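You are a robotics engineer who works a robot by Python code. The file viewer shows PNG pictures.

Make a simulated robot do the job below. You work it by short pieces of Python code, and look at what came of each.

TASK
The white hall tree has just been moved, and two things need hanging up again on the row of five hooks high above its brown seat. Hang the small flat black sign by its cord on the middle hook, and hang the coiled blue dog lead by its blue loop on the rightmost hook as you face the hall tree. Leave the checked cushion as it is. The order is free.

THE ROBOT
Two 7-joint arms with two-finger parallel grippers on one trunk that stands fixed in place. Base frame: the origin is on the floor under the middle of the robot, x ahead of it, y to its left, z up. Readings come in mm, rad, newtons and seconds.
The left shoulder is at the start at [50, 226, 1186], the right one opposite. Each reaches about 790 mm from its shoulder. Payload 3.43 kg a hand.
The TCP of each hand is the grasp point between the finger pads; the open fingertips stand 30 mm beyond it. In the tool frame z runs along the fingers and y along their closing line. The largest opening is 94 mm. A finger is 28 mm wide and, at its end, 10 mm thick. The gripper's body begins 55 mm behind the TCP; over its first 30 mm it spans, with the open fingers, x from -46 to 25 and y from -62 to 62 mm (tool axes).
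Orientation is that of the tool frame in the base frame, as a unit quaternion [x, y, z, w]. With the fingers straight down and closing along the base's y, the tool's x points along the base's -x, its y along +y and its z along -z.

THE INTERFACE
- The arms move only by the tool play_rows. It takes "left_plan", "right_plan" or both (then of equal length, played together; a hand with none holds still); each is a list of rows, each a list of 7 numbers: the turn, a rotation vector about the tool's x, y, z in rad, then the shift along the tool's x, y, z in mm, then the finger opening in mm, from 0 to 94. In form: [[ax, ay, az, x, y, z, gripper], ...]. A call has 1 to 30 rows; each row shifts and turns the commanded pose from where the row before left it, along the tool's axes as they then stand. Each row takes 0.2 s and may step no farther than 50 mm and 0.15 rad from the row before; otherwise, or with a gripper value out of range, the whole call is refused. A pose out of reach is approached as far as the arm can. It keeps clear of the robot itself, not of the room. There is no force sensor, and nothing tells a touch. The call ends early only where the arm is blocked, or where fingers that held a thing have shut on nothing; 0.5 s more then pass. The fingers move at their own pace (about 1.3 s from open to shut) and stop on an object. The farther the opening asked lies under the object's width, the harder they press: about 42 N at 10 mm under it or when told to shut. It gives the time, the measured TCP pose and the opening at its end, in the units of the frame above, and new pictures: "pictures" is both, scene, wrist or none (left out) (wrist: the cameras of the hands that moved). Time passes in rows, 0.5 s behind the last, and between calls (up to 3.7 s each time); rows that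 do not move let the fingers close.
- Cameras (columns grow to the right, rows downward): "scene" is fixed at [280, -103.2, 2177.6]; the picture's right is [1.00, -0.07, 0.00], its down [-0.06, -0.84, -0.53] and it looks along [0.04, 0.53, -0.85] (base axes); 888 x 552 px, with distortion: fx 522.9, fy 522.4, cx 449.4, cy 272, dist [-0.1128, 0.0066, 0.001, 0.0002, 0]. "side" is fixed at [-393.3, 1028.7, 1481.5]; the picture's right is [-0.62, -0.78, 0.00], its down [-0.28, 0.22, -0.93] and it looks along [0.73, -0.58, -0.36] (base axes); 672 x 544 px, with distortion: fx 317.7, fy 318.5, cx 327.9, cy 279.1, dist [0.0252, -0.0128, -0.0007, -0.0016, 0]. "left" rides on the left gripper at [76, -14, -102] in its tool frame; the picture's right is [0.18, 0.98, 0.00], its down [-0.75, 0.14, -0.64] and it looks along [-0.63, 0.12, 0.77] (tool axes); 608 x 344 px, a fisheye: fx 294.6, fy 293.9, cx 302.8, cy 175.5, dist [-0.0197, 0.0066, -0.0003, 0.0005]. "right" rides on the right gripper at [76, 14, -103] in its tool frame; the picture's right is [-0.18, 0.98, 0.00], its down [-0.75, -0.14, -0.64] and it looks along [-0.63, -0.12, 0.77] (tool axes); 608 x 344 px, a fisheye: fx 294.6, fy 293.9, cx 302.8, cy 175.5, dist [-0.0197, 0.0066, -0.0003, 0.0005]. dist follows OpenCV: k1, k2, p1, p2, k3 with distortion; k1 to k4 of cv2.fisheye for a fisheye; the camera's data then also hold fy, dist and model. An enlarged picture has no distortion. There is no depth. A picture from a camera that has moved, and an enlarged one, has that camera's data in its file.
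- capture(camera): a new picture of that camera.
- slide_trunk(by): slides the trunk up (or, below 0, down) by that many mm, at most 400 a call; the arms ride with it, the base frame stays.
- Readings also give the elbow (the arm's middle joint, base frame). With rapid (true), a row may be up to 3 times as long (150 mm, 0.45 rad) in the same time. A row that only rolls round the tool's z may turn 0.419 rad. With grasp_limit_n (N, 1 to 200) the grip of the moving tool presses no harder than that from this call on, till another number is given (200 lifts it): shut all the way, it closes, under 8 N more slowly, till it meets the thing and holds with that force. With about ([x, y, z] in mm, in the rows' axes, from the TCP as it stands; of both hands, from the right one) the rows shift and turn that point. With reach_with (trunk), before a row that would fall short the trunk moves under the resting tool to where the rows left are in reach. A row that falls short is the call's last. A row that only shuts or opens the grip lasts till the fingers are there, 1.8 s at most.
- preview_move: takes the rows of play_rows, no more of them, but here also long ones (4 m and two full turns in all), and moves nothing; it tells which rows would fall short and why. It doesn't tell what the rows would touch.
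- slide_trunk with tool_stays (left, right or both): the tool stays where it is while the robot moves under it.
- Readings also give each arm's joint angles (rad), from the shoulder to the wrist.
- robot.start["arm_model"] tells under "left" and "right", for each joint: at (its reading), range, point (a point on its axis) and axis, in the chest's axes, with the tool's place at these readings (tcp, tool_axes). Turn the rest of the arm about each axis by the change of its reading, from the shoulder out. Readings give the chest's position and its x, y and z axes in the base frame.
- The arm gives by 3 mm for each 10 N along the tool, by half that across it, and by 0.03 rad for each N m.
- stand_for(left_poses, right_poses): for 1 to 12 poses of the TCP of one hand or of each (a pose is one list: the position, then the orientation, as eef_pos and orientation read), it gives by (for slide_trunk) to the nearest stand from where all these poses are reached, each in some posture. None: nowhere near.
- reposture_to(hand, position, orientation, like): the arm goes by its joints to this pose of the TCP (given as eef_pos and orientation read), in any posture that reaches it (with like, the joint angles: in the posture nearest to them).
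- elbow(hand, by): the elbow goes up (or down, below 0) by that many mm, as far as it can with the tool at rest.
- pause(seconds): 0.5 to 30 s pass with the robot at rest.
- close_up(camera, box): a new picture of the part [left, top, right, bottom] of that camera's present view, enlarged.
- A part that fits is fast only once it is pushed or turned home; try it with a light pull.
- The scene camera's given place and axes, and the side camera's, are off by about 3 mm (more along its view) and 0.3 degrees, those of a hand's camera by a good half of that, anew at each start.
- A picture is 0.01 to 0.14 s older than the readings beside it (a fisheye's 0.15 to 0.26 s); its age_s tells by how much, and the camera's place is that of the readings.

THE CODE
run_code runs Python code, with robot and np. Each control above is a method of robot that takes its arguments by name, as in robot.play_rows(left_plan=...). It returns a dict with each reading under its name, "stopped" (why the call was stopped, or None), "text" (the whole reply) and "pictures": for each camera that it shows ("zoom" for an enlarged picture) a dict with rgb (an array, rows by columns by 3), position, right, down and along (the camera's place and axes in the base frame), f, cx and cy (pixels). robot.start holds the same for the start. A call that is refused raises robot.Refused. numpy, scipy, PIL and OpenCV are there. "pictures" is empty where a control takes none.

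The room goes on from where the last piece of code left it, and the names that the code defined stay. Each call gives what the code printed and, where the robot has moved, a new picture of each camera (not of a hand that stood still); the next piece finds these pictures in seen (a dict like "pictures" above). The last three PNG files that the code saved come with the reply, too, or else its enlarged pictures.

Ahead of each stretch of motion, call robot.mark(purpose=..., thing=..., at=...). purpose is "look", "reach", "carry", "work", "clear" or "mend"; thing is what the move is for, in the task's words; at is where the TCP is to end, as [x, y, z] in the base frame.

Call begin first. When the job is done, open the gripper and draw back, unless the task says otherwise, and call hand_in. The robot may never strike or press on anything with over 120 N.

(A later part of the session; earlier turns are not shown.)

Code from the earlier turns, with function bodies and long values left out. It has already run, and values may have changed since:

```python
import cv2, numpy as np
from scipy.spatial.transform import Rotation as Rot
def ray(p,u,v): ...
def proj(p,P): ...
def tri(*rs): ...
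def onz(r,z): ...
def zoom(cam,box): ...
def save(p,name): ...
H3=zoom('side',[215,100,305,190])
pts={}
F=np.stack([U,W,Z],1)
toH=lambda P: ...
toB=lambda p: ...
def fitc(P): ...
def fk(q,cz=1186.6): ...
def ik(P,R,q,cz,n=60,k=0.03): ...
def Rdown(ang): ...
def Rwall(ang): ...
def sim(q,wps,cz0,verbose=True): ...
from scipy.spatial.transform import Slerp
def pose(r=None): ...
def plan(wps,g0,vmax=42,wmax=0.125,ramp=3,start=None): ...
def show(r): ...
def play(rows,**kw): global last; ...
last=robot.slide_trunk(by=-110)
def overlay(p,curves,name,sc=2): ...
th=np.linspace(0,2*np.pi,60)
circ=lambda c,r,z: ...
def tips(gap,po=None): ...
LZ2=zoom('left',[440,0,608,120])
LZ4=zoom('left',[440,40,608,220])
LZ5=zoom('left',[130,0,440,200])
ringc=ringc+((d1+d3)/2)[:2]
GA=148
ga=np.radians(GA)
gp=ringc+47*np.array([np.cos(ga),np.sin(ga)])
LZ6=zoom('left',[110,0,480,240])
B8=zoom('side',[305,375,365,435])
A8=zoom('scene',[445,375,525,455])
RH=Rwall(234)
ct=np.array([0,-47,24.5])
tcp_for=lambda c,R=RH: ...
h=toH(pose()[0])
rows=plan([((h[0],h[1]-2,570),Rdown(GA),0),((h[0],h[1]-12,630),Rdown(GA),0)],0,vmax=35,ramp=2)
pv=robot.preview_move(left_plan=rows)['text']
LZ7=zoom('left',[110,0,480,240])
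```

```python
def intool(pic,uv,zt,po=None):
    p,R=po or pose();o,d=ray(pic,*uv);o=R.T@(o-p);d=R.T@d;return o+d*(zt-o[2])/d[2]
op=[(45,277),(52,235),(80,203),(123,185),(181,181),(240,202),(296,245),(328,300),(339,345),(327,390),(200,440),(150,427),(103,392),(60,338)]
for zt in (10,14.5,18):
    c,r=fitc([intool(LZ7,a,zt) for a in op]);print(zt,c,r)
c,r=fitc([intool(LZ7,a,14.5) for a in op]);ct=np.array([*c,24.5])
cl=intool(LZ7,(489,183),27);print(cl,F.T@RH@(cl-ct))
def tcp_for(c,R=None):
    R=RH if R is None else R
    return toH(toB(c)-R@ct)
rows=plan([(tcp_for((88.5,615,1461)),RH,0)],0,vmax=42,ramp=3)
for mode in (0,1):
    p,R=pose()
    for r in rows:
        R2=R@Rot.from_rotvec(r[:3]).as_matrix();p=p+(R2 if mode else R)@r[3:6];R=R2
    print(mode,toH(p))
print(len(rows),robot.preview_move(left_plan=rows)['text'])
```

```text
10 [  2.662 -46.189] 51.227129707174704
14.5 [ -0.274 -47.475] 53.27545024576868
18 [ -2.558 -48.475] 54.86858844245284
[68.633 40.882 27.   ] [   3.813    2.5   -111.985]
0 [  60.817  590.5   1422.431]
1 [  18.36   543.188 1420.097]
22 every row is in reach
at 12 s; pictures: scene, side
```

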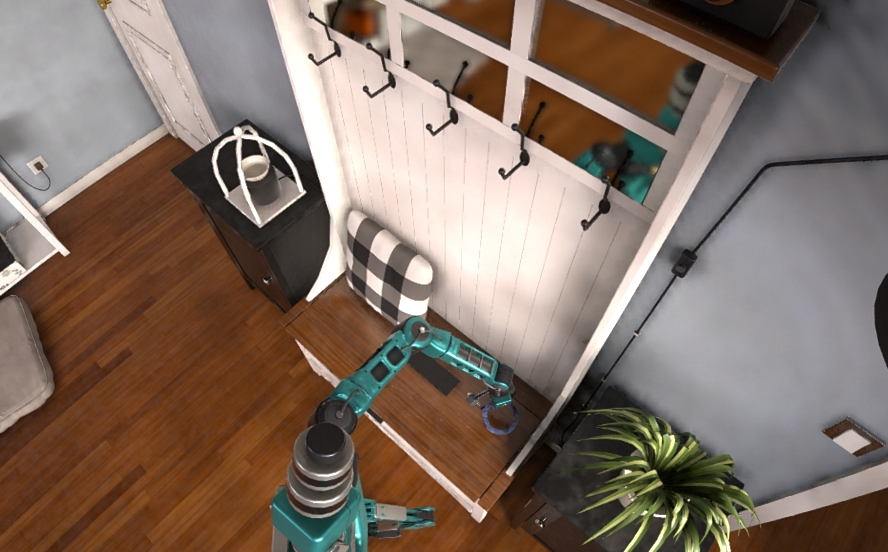

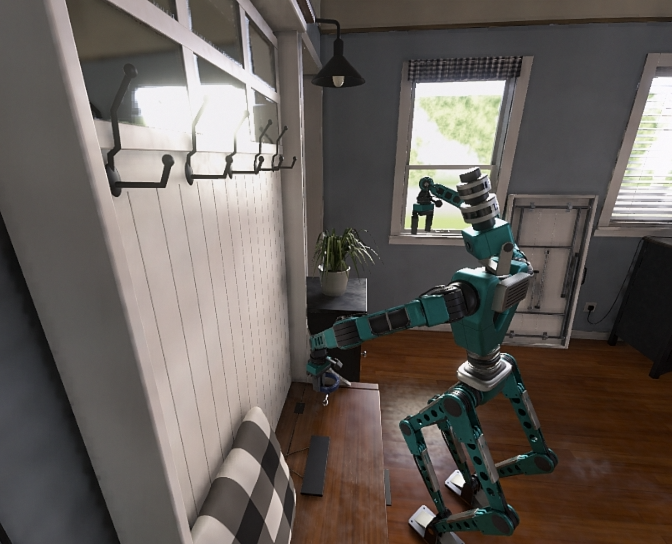

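```python
play(rows);pose5=pose()
LZ8=zoom('left',[110,0,480,240]);A9=zoom('scene',[530,160,630,270]);B9=zoom('side',[255,115,355,225])
hk=lambda k:np.array([pts[k+'_ball'],pts[k+'_knee'],pts[k+'_root'],pts[k+'_top']])
def heldring(r,zt):
    p,R=pose();return np.array([p+R@np.array([ct[0]+r*np.cos(t),ct[1]+r*np.sin(t),zt]) for t in th])
overlay(LZ8,[(hk('r'),'red')],'o1.png',1);overlay(A9,[(heldring(53.3,14.5),'red')],'o2.png',1);overlay(B9,[(heldring(53.3,14.5),'red')],'o3.png',1)
```

```text
t 17.3 stopped None TCP hall [  61.791  589.123 1421.6  ] gap 17.6 
q [2.463, 0.815, -1.566, 1.607, -2.545, 1.766, -1.225] elbow [-174.387  437.57  1251.2  ] chest [0.2, -0.1, 1076.6]
[[ 0.808 -0.589  0.001]
 [-0.002 -0.001  1.   ]
 [-0.589 -0.808 -0.002]]
at 17 s; pictures: scene, left, side, o1.png, o2.png, o3.png
```

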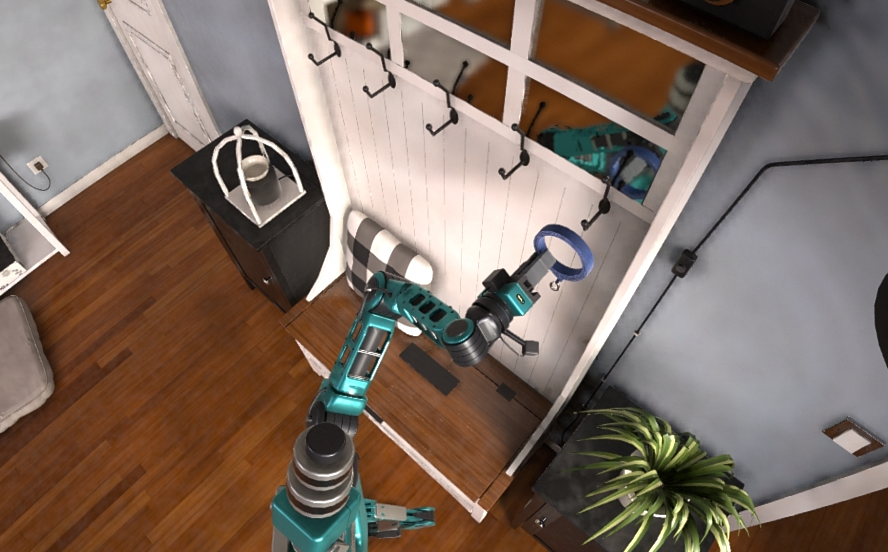

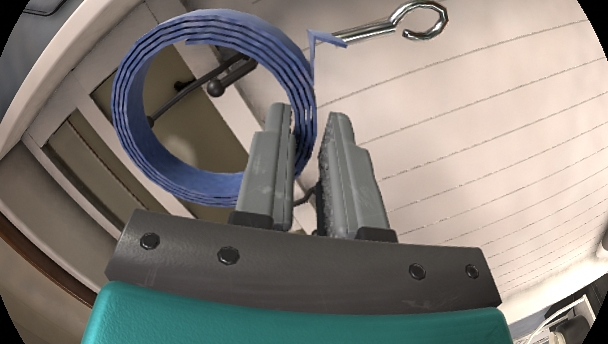

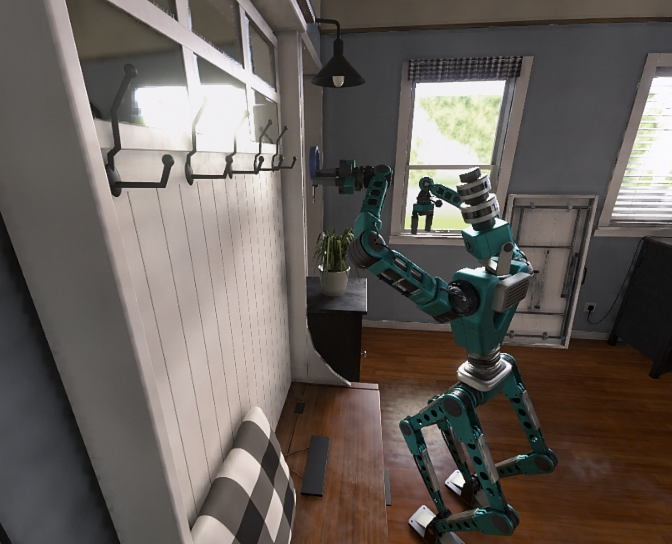

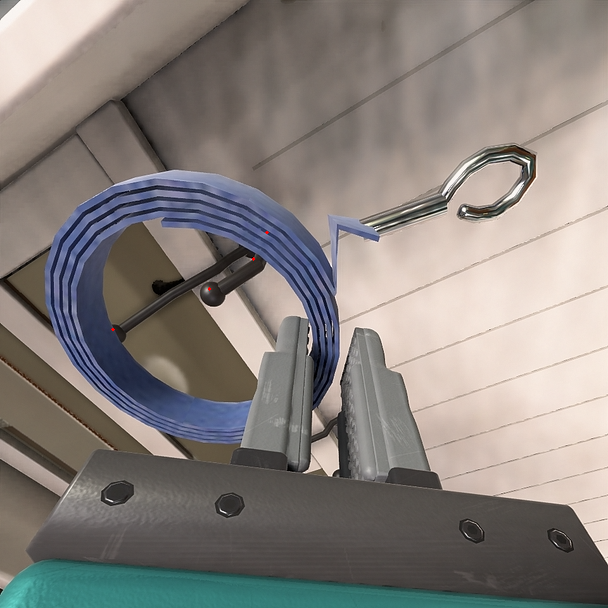

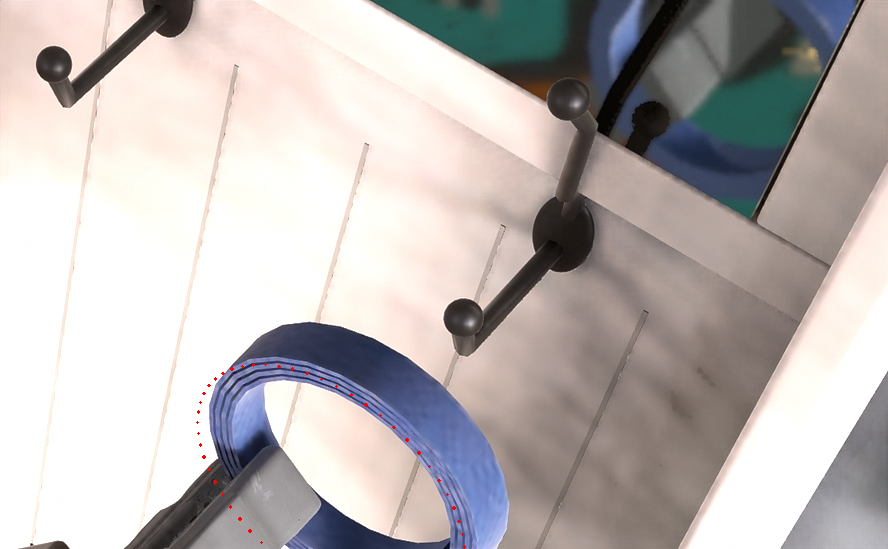

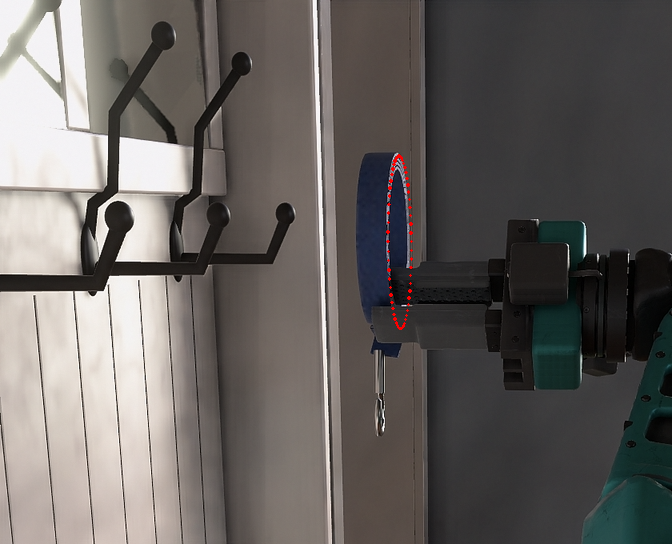

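```python
print(toH(tri(ray(LZ8,212,294),ray(H3,547,351))[0]))
robot.mark(purpose='carry',thing='coiled blue dog lead',at=toB(tcp_for((86.5,714,1416))).tolist())
rows=plan([(tcp_for((86.5,696,1460)),RH,0),(tcp_for((86.5,712,1446)),RH,0),(tcp_for((86.5,714,1416)),RH,0)],0,vmax=18,ramp=2)
pv=robot.preview_move(left_plan=rows)['text'];print(len(rows),pv)
if 'every row' in pv: play(rows)
LZ9=zoom('left',[60,0,430,240]);A9=zoom('scene',[550,160,650,270]);B9=zoom('side',[245,125,325,215])
save(LZ9,'o1.png');save(A9,'o2.png');save(B9,'o3.png')
```

```text
[  85.783  678.616 1478.708]
10 every row is in reach
t 19.7 stopped None TCP hall [  58.324  691.857 1377.6  ] gap 17.6 
q [2.313, 0.915, -1.611, 1.487, -2.642, 1.496, -1.197] elbow [-181.658  458.763 1210.8  ] chest [0.3, -0.1, 1076.6]
[[ 0.81  -0.587 -0.003]
 [ 0.002 -0.001  1.   ]
 [-0.587 -0.81   0.   ]]
at 20 s; pictures: scene, left, side, o1.png, o2.png, o3.png
```

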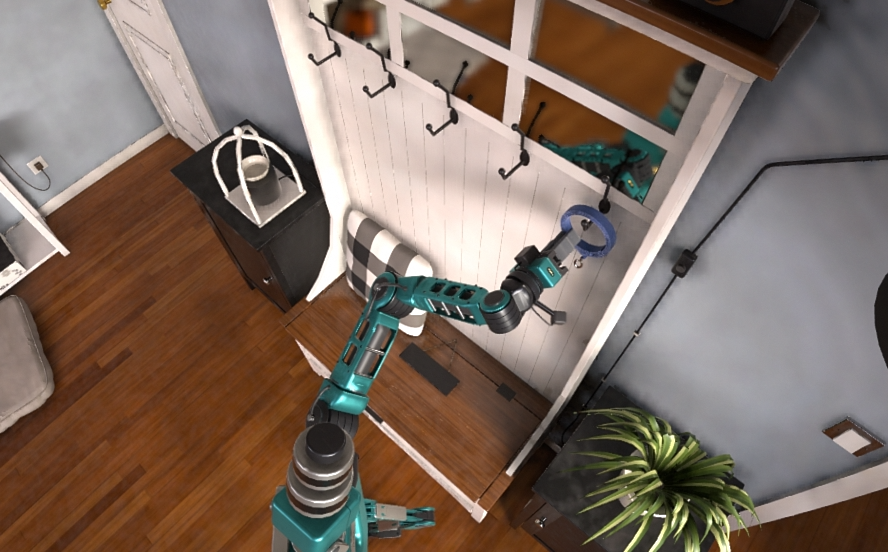

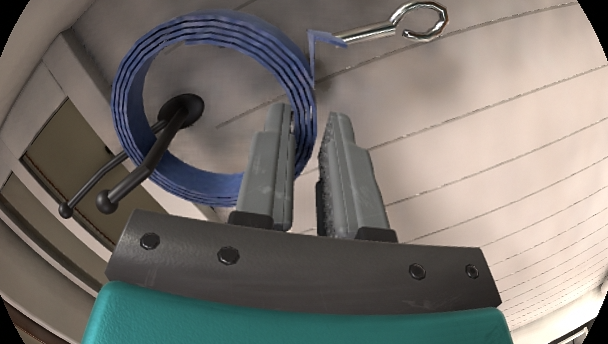

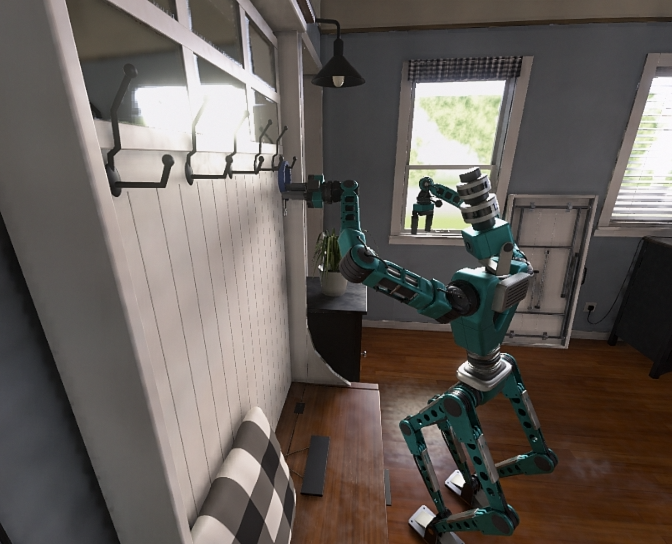

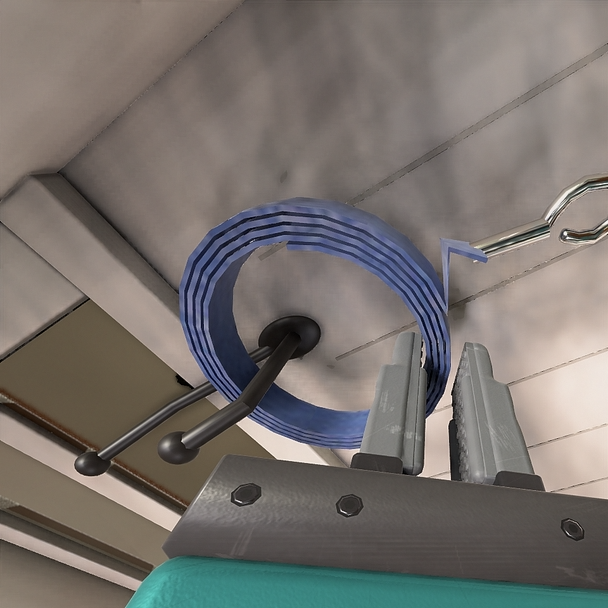

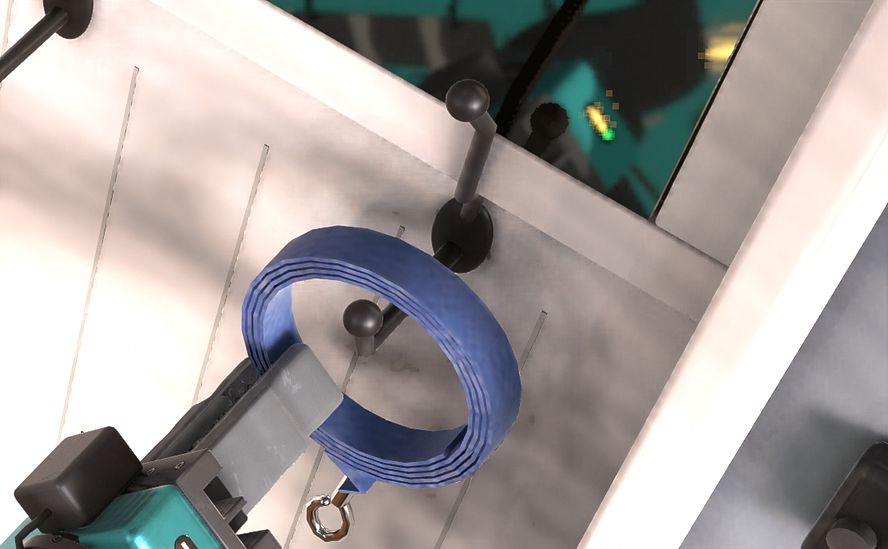

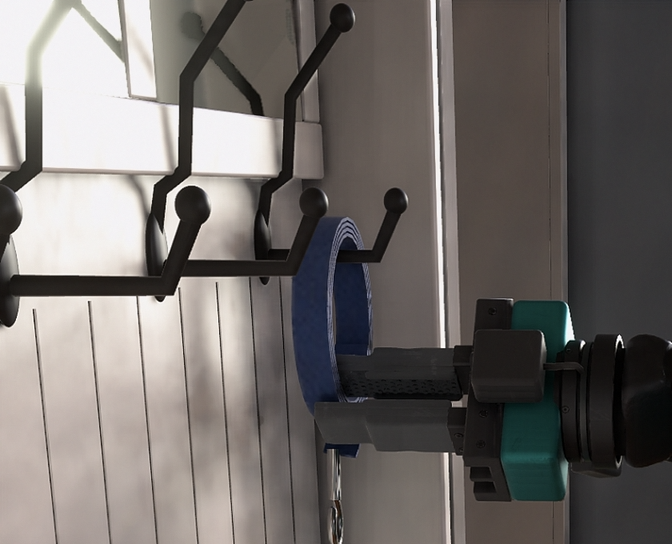

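```python
p,R=pose();h=toH(p)
robot.mark(purpose='clear',thing='coiled blue dog lead',at=toB([h[0],h[1]-70,h[2]-4]).tolist())
dn=R.T@np.array([0,0,-4.])
rows=[[0,0,0,*map(float,dn),0],[0,0,0,0,0,0,46]]+plan([((h[0],h[1]-70,h[2]-4),R,46)],46,vmax=30,ramp=2,start=(p+[0,0,-4],R))
play(rows)
LZ9=zoom('left',[60,0,430,240]);A9=zoom('scene',[550,170,650,280]);A10=zoom('scene',[390,325,480,405])
save(LZ9,'o1.png');save(A9,'o2.png');save(A10,'o3.png')
```

```text
t 21.9 stopped None TCP hall [  57.246  621.708 1374.7  ] gap 46.4 
q [2.363, 0.923, -1.576, 1.707, -2.608, 1.716, -1.155] elbow [-191.683  452.937 1218.1  ] chest [0.2, -0.1, 1076.6]
[[ 0.811 -0.585 -0.002]
 [ 0.001 -0.002  1.   ]
 [-0.585 -0.811 -0.001]]
at 22 s; pictures: scene, left, side, o1.png, o2.png, o3.png
```

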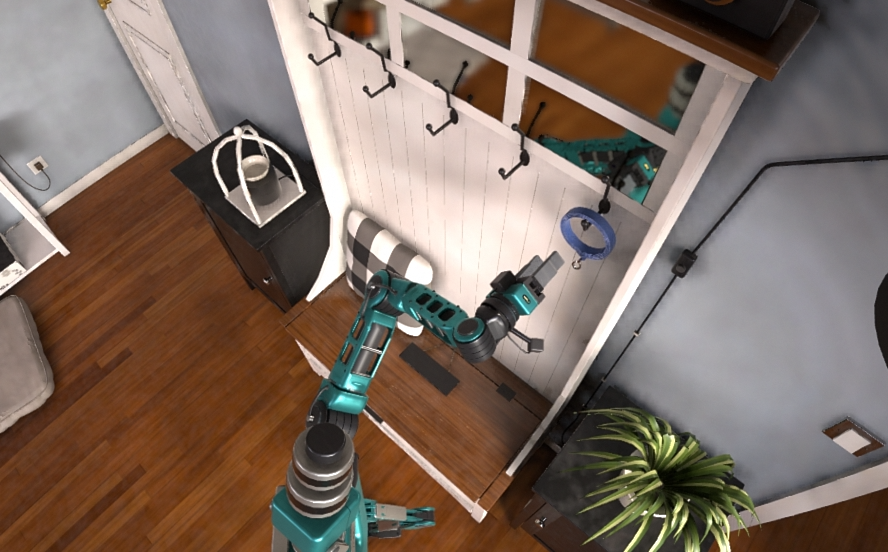

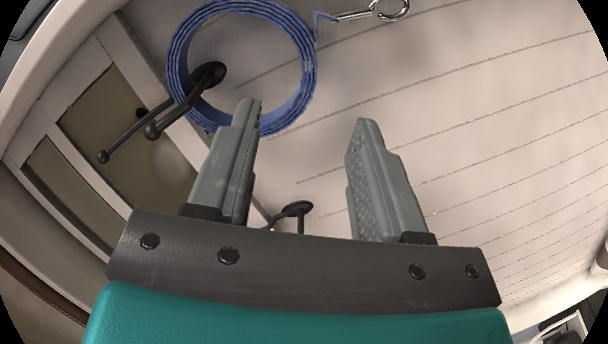

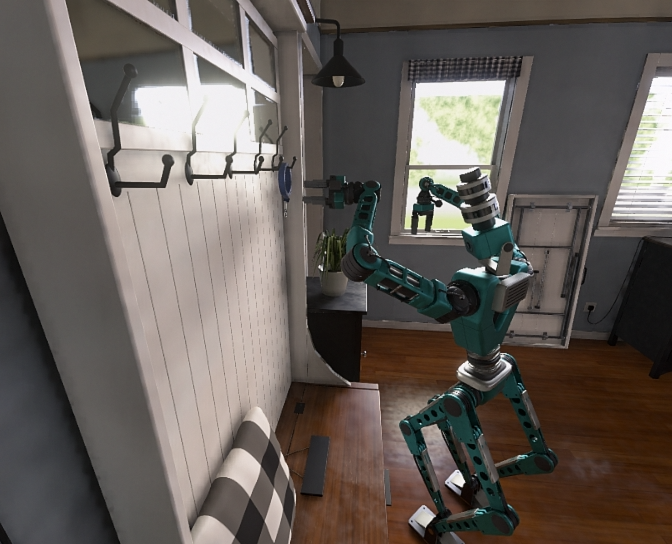

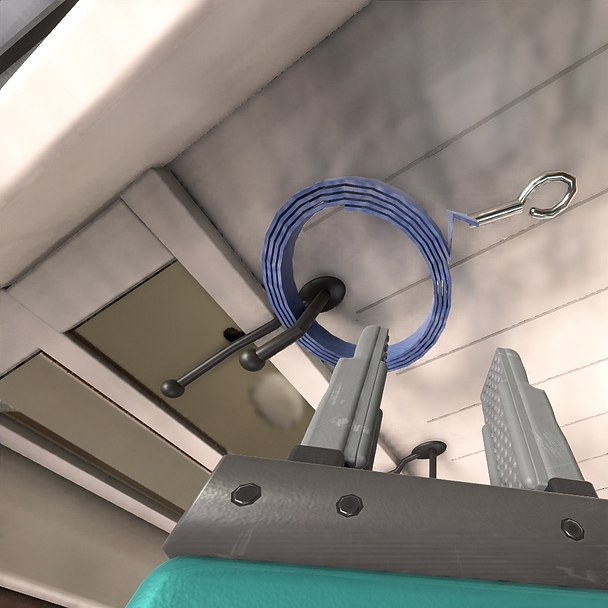

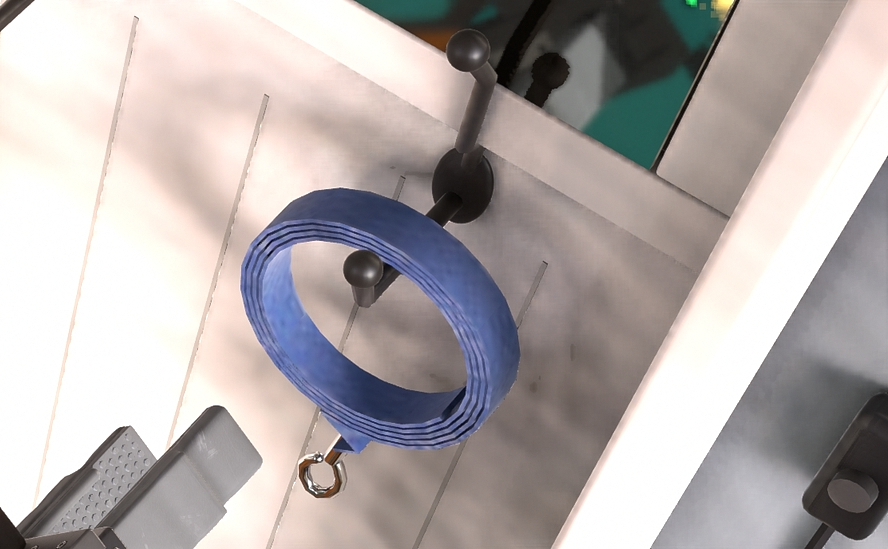

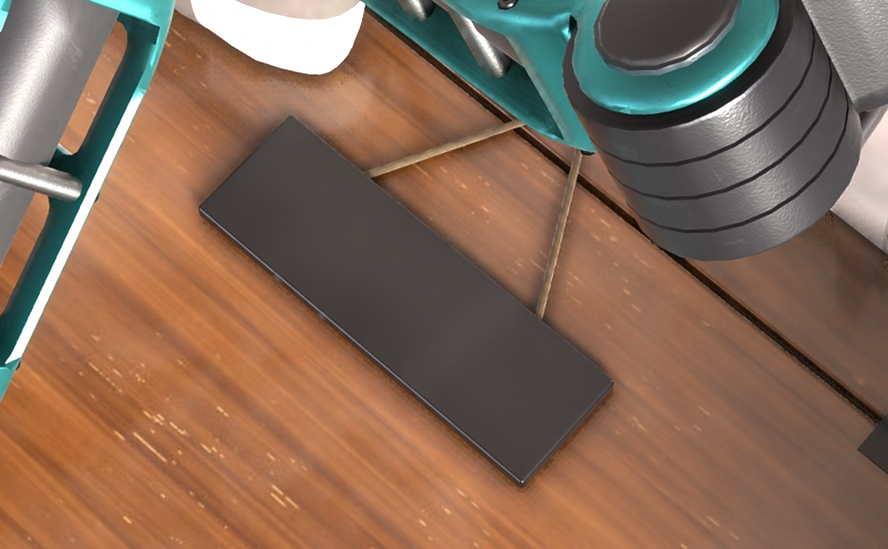

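```python
sc=np.array([-220,579.]);RS=Rdown(270)
robot.mark(purpose='reach',thing='small flat black sign',at=toB([*sc,535]).tolist())
rows=plan([((sc[0]+22,sc[1],740),RS,90),((*sc,580),RS,92)],46,vmax=44,ramp=3)
pv=robot.preview_move(left_plan=rows+[[0,0,0,0,0,48,92]])['text'];print(len(rows),pv)
if 'every row' in pv:
    play(rows);pose6=pose()
    def rect(c,z):
        return np.array([toB([c[0]+a,c[1]+b,z]) for a in np.linspace(-108.5,108.5,30) for b in (-34,34)]+[toB([c[0]+a,c[1]+b,z]) for a in (-108.5,108.5) for b in np.linspace(-34,34,10)])
    LZ10=zoom('left',[110,0,500,240]);B10=zoom('side',[275,425,345,505])
    overlay(LZ10,[(rect(sc,513),'red'),(tips(last['left_finger_gap']),'cyan')],'o1.png',1);overlay(B10,[(rect(sc,513),'red'),(tips(last['left_finger_gap']),'cyan')],'o2.png',1)
```

```text
22 every row is in reach
t 26.8 stopped None TCP hall [-219.327  578.725  580.3  ] gap 90.2 
q [1.026, 1.354, -2.115, 1.3, -1.325, 0.506, -0.944] elbow [-288.122  449.133 1021.2  ] chest [0.2, -0.3, 1075.5]
[[ 1.    -0.    -0.004]
 [-0.    -1.     0.005]
 [-0.004 -0.005 -1.   ]]
at 27 s; pictures: scene, left, side, o1.png, o2.png
```

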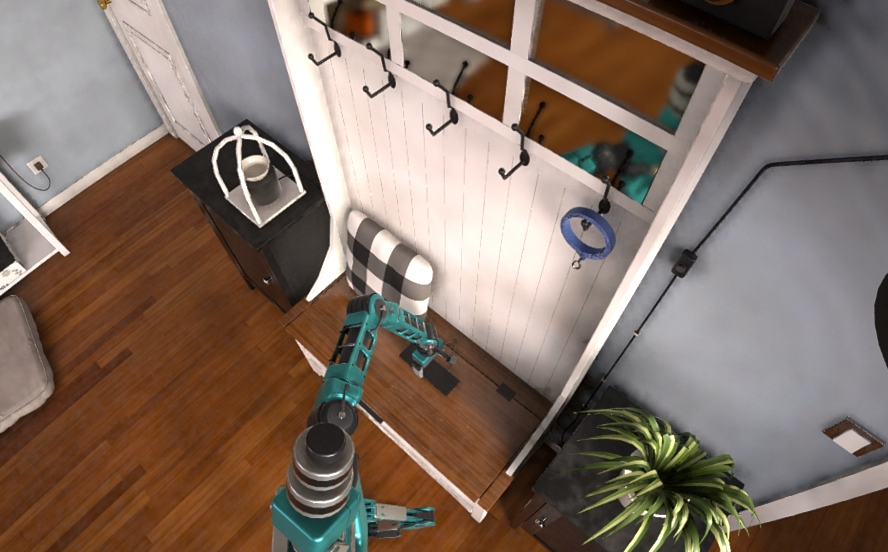

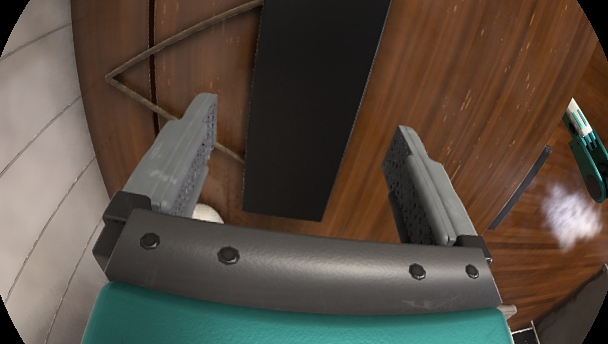

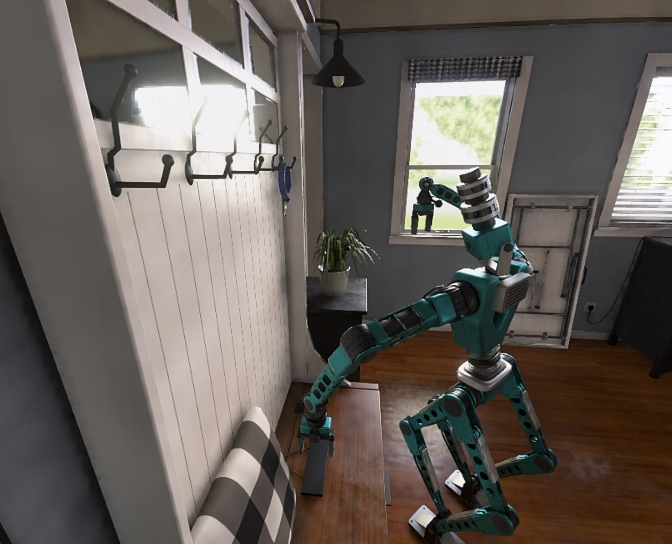

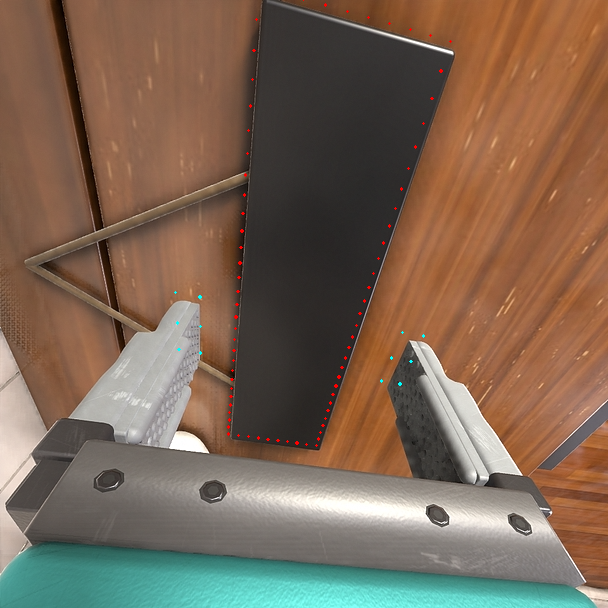

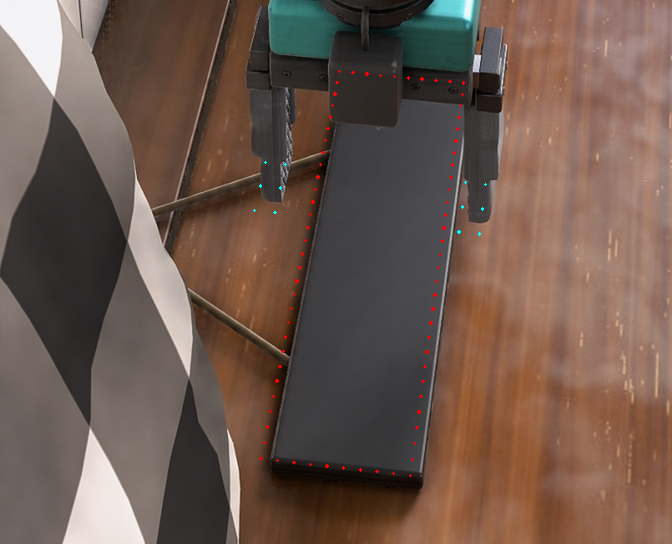

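```python
for z in (507,510,513,516):
    c=[toH(onz(ray(LZ10,*a),z)) for a in [(266,-1),(453,53),(318,449),(232,438)]]
    print(z,np.mean(c,0),[round(float(np.linalg.norm(c[i]-c[(i+1)%4])),1) for i in range(4)])
for n,rs in [('ff',[(LZ10,452,54),(LZ2,171,330)]),('ff4',[(LZ10,452,54),(LZ4,363,215)]),('apex',[(LZ10,30,264),(LZ2,414,531)]),('cordR',[(LZ10,249,177),(LZ2,302,419)]),('cordR4',[(LZ10,249,177),(LZ4,497,331)]),('nf',[(LZ10,318,449),(B10,421,474)]),('nw',[(LZ10,232,438),(B10,273,457)])]:
    P,e=tri(*[ray(*r) for r in rs]);print(n,toH(P),np.round(e,1))
# thickness
P=tri(ray(LZ10,452,54),ray(LZ4,363,215))[0]
print([ (t,proj(LZ4,P-[0,0,t])[0]) for t in (0,6,8,10)])
P=onz(ray(B10,421,474),513);print([ (t,proj(B10,P-[0,0,t])[0]) for t in (0,6,8,10)])
B11=zoom('side',[292,425,342,470]);overlay(B11,[(tips(last['left_finger_gap']),'cyan')],'o1.png',1)
```

```text
507 [-225.928  575.896  507.   ] [69.8, 226.0, 69.6, 226.2]
510 [-224.509  576.182  510.   ] [68.6, 222.1, 68.4, 222.4]
513 [-223.089  576.469  513.   ] [67.4, 218.2, 67.2, 218.5]
516 [-221.669  576.755  516.   ] [66.2, 214.4, 66.0, 214.6]
ff [-113.223  544.901  513.401] [2. 2.]
ff4 [-113.545  544.544  513.234] [1.6 1.6]
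apex [-224.439  723.526  506.658] [0.9 0.9]
cordR [-163.054  614.132  511.191] [2.8 2.8]
cordR4 [-163.088  613.872  511.963] [2.6 2.6]
nf [-329.388  541.748  515.265] [1.7 1.7]
nw [-329.036  608.545  515.759] [1.2 1.2]
[(0, array([366.843, 207.471])), (6, array([351.552, 213.719])), (8, array([346.796, 215.663])), (10, array([342.196, 217.542]))]
[(0, array([421.043, 474.176])), (6, array([421.122, 483.461])), (8, array([421.149, 486.547])), (10, array([421.175, 489.629]))]
at 27 s; pictures: o1.png
```

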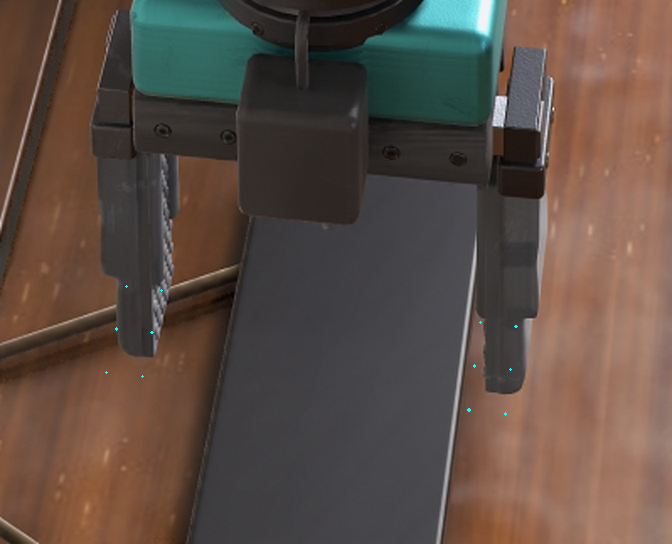

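```python
sc=np.array([-221,577.5])
robot.mark(purpose='reach',thing='small flat black sign',at=toB([*sc,533.5]).tolist())
rows=plan([((*sc,533.5),RS,90)],90,vmax=14,ramp=2)
play(rows);pose7=pose()
LZ11=zoom('left',[110,0,500,240]);B11=zoom('side',[292,440,342,485])
overlay(LZ11,[(rect(sc,513),'red'),(tips(last['left_finger_gap']),'cyan')],'o1.png',1);overlay(B11,[(tips(last['left_finger_gap']),'cyan')],'o2.png',1)
LZ12=zoom('left',[160,60,280,160]);save(LZ12,'o3.png')
```

```text
t 28.3 stopped None TCP hall [-221.737  580.982  532.   ] gap 90.2 
q [0.831, 1.204, -2.04, 1.093, -1.08, 0.438, -1.143] elbow [-261.613  451.682  984.3  ] chest [0.2, -0.3, 1075.5]
[[ 1.     0.002  0.001]
 [ 0.002 -1.    -0.002]
 [ 0.001  0.002 -1.   ]]
at 28 s; pictures: scene, left, side, o1.png, o2.png, o3.png
```

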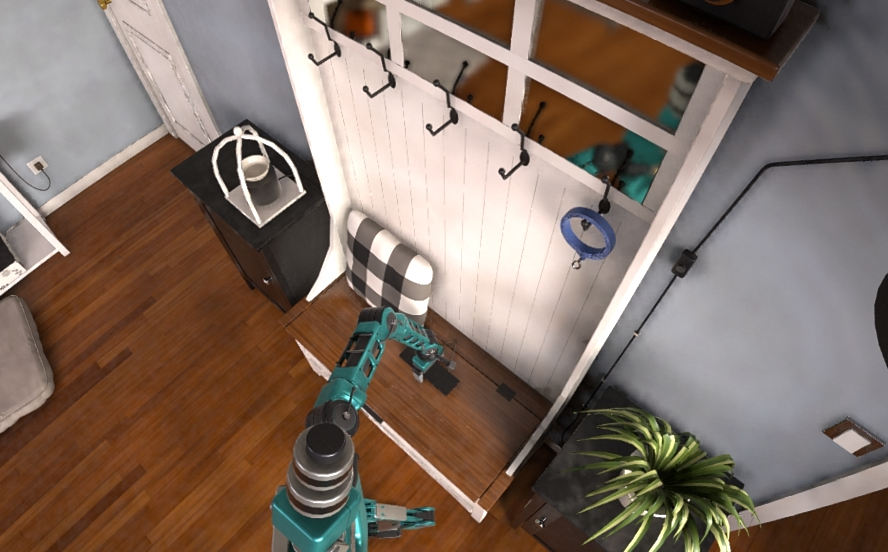

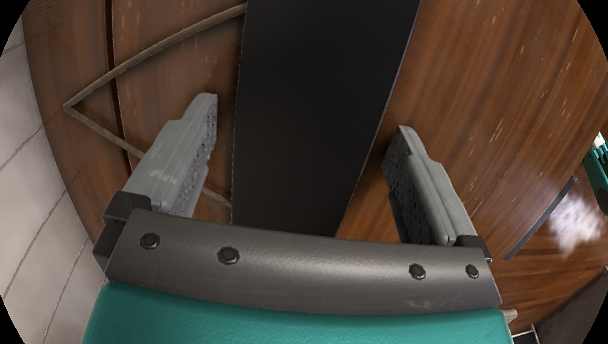

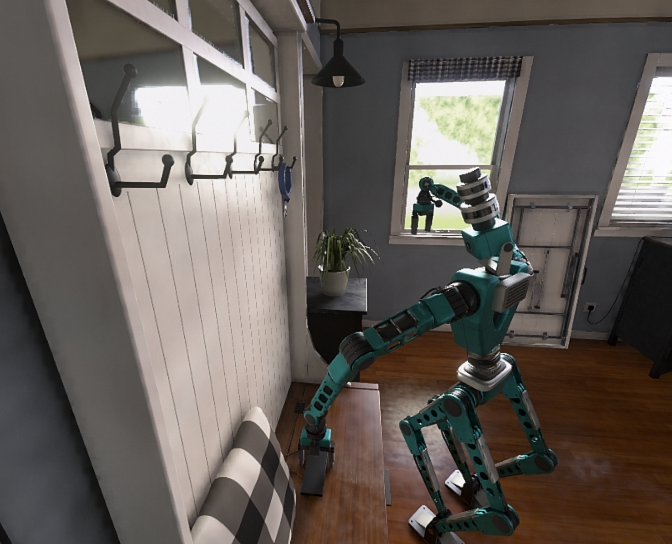

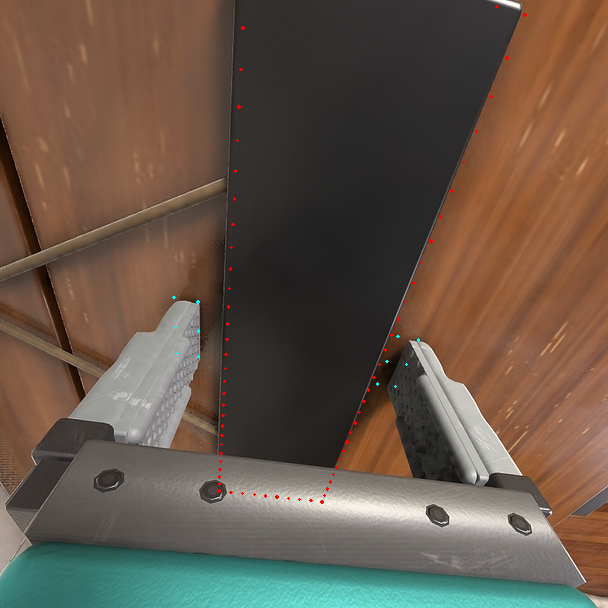

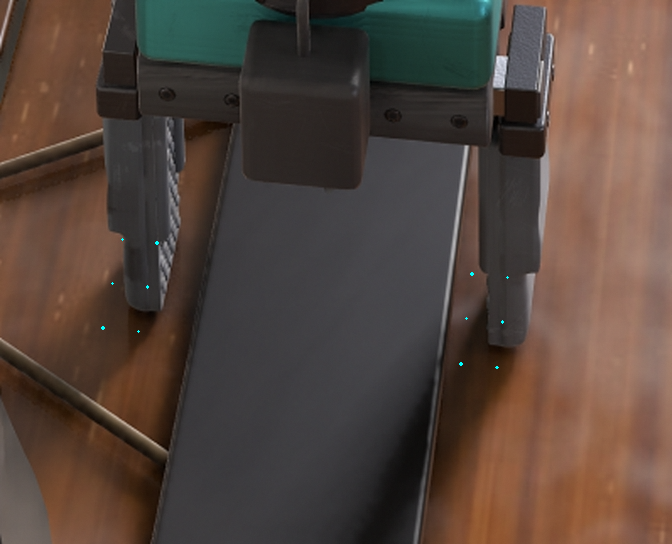

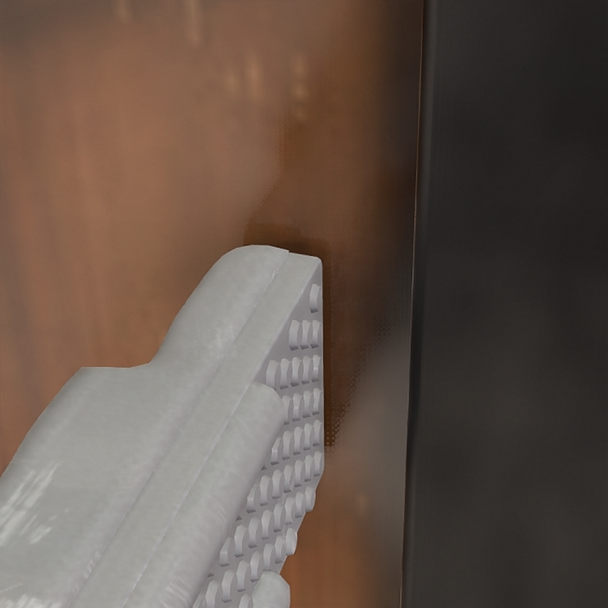

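```python
play([[0,0,0,0,0,0,50]],grasp_limit_n=35)
if 60<last['left_finger_gap']<72:
    h=toH(pose()[0])
    robot.mark(purpose='carry',thing='small flat black sign',at=toB([-270,690,1320]).tolist())
    rows=plan([((h[0],h[1]-1,560),RS,50),((h[0],h[1]-14,625),RS,50)],50,vmax=30,ramp=2)
    play(rows);pose8=pose()
LZ13=zoom('left',[30,0,500,260]);B12=zoom('side',[270,400,360,490])
save(LZ13,'o1.png');save(B12,'o2.png')
```

```text
t 29.4 stopped None TCP hall [-222.09   580.627  532.   ] gap 69.4 
q [0.829, 1.206, -2.04, 1.094, -1.082, 0.436, -1.141] elbow [-259.918  452.535  983.7  ] chest [0.2, -0.3, 1075.5]
[[ 1.     0.002  0.002]
 [ 0.002 -1.    -0.004]
 [ 0.002  0.004 -1.   ]]
t 30.9 stopped None TCP hall [-221.27   565.426  628.   ] gap 69.2 
q [1.107, 1.531, -2.053, 1.51, -1.513, 0.627, -0.833] elbow [-322.342  422.097 1054.3  ] chest [0.2, -0.2, 1075.5]
[[ 1.     0.002  0.003]
 [ 0.002 -1.    -0.001]
 [ 0.003  0.001 -1.   ]]
at 31 s; pictures: scene, left, side, o1.png, o2.png
```

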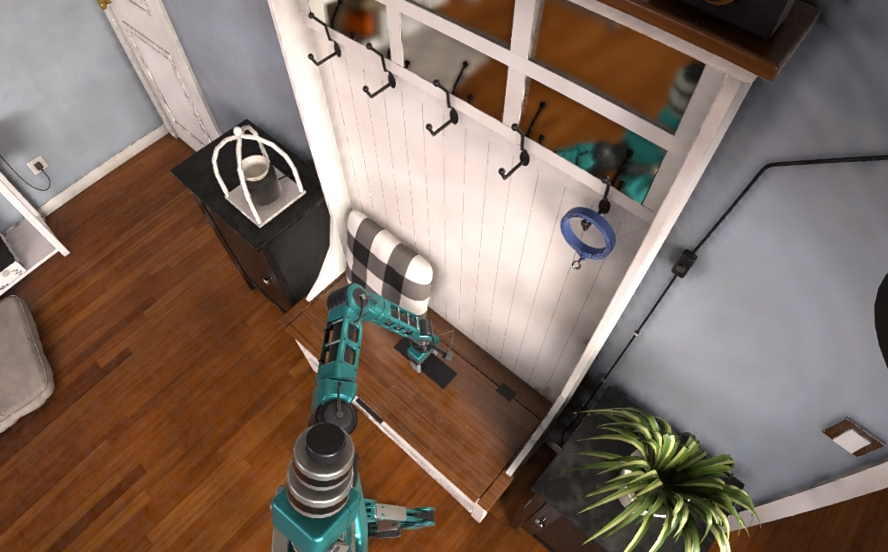

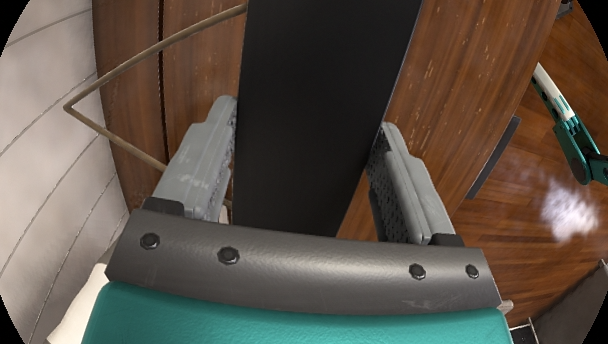

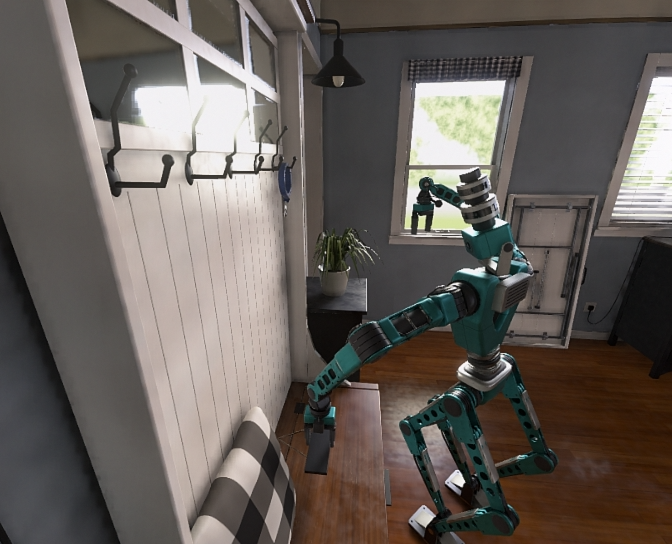

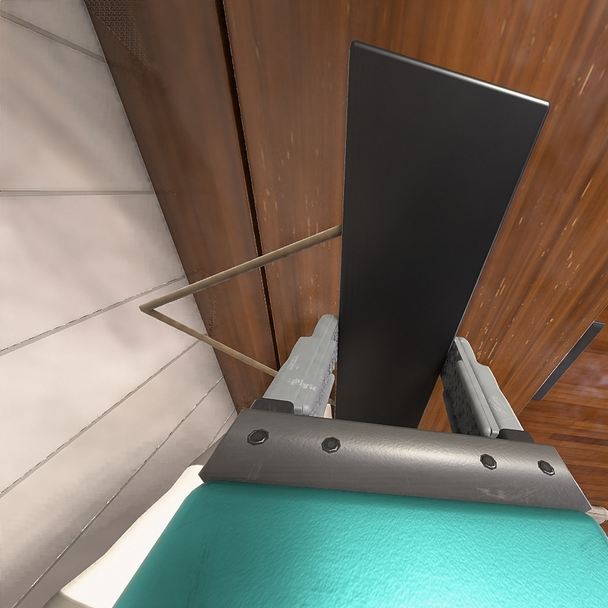

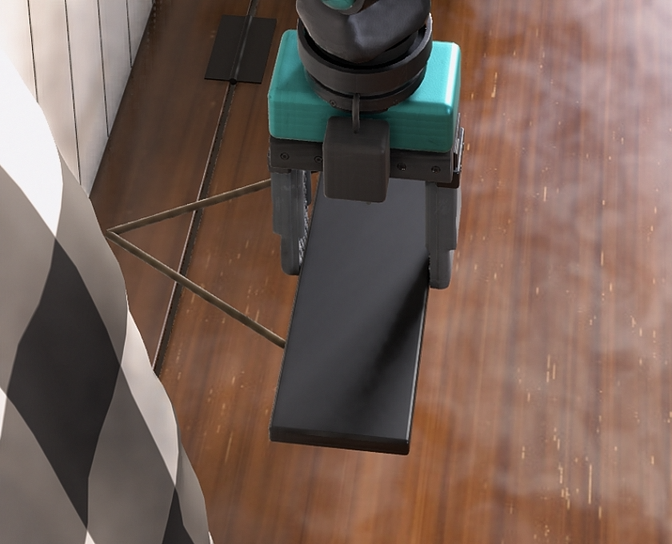

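```python
p,R=pose()
print(intool(LZ13,(144,308),24),R.T@(tri(ray(LZ13,144,308),ray(B12,109,233))[0]-p))
RW=Rwall(270)
robot.mark(purpose='carry',thing='small flat black sign',at=toB([-269,692,1321]).tolist())
Rm=Slerp([0,1],Rot.from_matrix(np.array([RS,RW])))(0.4).as_matrix()
rows=plan([((-226,575,920),Rm,50),((-269,606,1382),RW,50)],50,vmax=38,ramp=3)
pv=robot.preview_move(left_plan=rows+[[0,0,0,0,0,86,50],[0,0,0,0,62,0,50],[0,0,0,0,0,-100,90]])['text'];print(len(rows),pv)
if 'every row' in pv:
    play(rows);pose9=pose()
    LZ14=zoom('left',[30,0,500,260]);A11=zoom('scene',[370,80,490,210]);B13=zoom('side',[215,120,325,240])
    overlay(LZ14,[(hk('m'),'red')],'o1.png',1);save(A11,'o2.png');save(B13,'o3.png')
```

```text
[  -1.353 -141.165   24.   ] [  -0.144 -138.635   22.008]
23 every row is in reach
t 35.8 stopped None TCP hall [-267.836  604.683 1381.4  ] gap 69.2 
q [1.173, 2.114, -0.239, 1.806, -1.99, 1.143, -0.965] elbow [-404.271  285.822 1155.2  ] chest [0.2, -0.3, 1075.5]
[[ 1.    -0.002  0.004]
 [-0.004  0.004  1.   ]
 [-0.002 -1.     0.004]]
at 36 s; pictures: scene, left, side, o1.png, o2.png, o3.png
```

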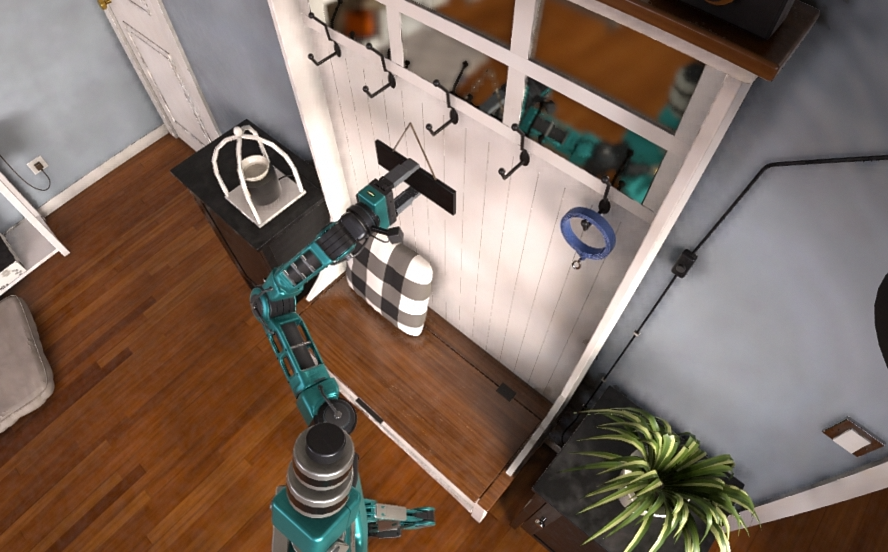

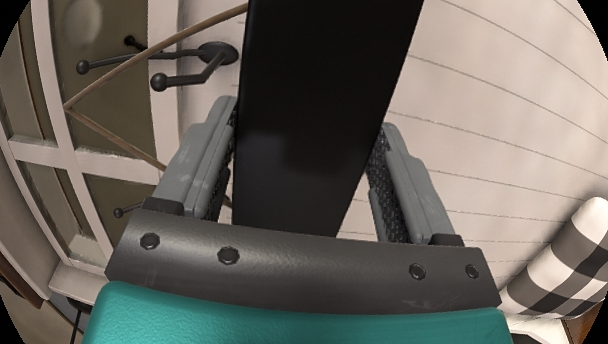

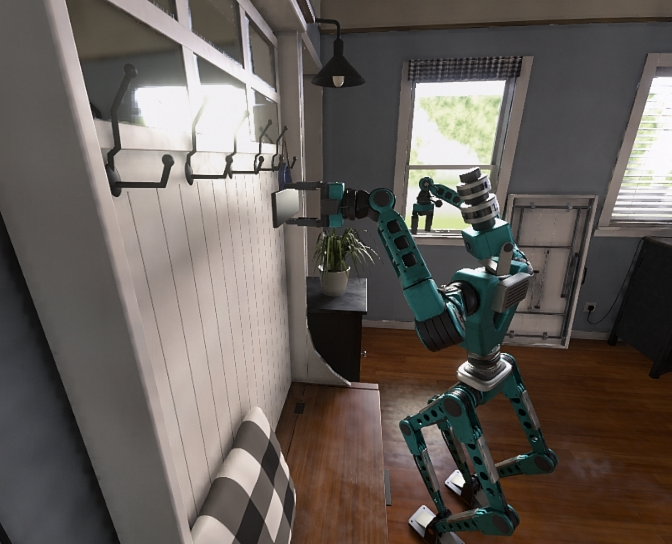

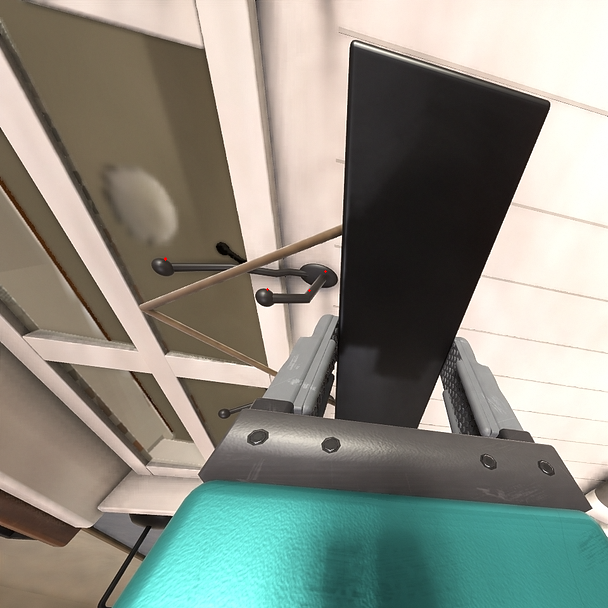

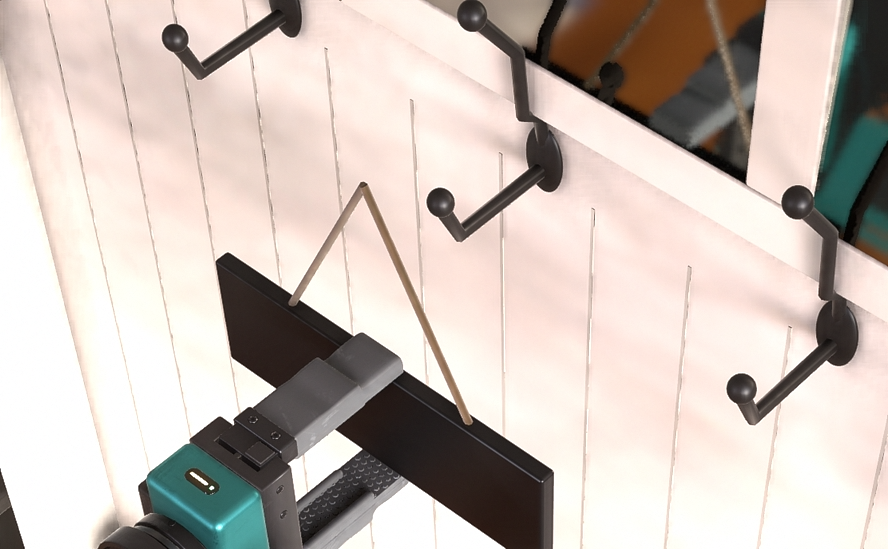

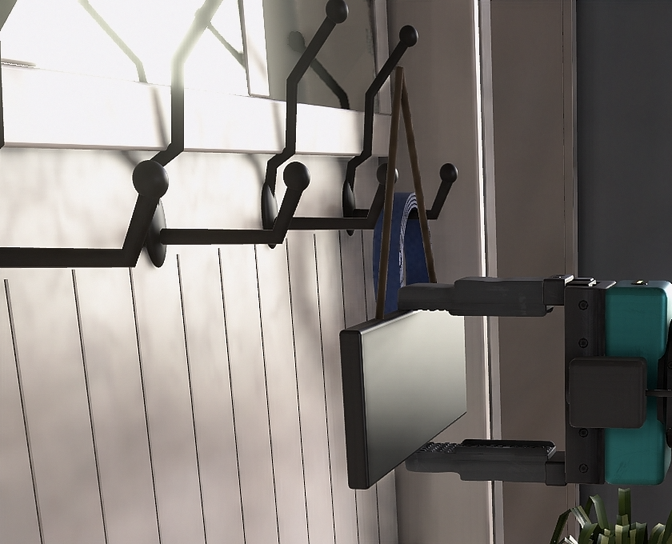

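```python
ap,e=tri(ray(A11,363,186),ray(B13,399,69));print('apex',toH(ap),e)
bl,e=tri(ray(A11,440,202),ray(B13,297,175));print('ball',toH(bl),e)
print('apex wrist',toH(tri(ray(LZ14,144,308),ray(B13,399,69))[0]),'ball wrist',toH(tri(ray(LZ14,264,297),ray(B13,297,175))[0]))
print('cordL',toH(tri(ray(A11,293,304),ray(B13,380,319))[0]))
print('finger top',toH(tri(ray(A11,359,334),ray(B13,398,284))[0]))
```

```text
apex [-263.771  627.207 1526.337] [0.4625298530578278, 0.46252985305800004]
ball [-268.127  679.521 1479.027] [0.49374996010304806, 0.4937499601029832]
apex wrist [-269.322  625.899 1525.289] ball wrist [-273.213  677.082 1479.7  ]
cordL [-321.823  627.924 1416.57 ]
finger top [-276.077  628.759 1428.074]
at 36 s; pictures: none, as the robot has not moved
```

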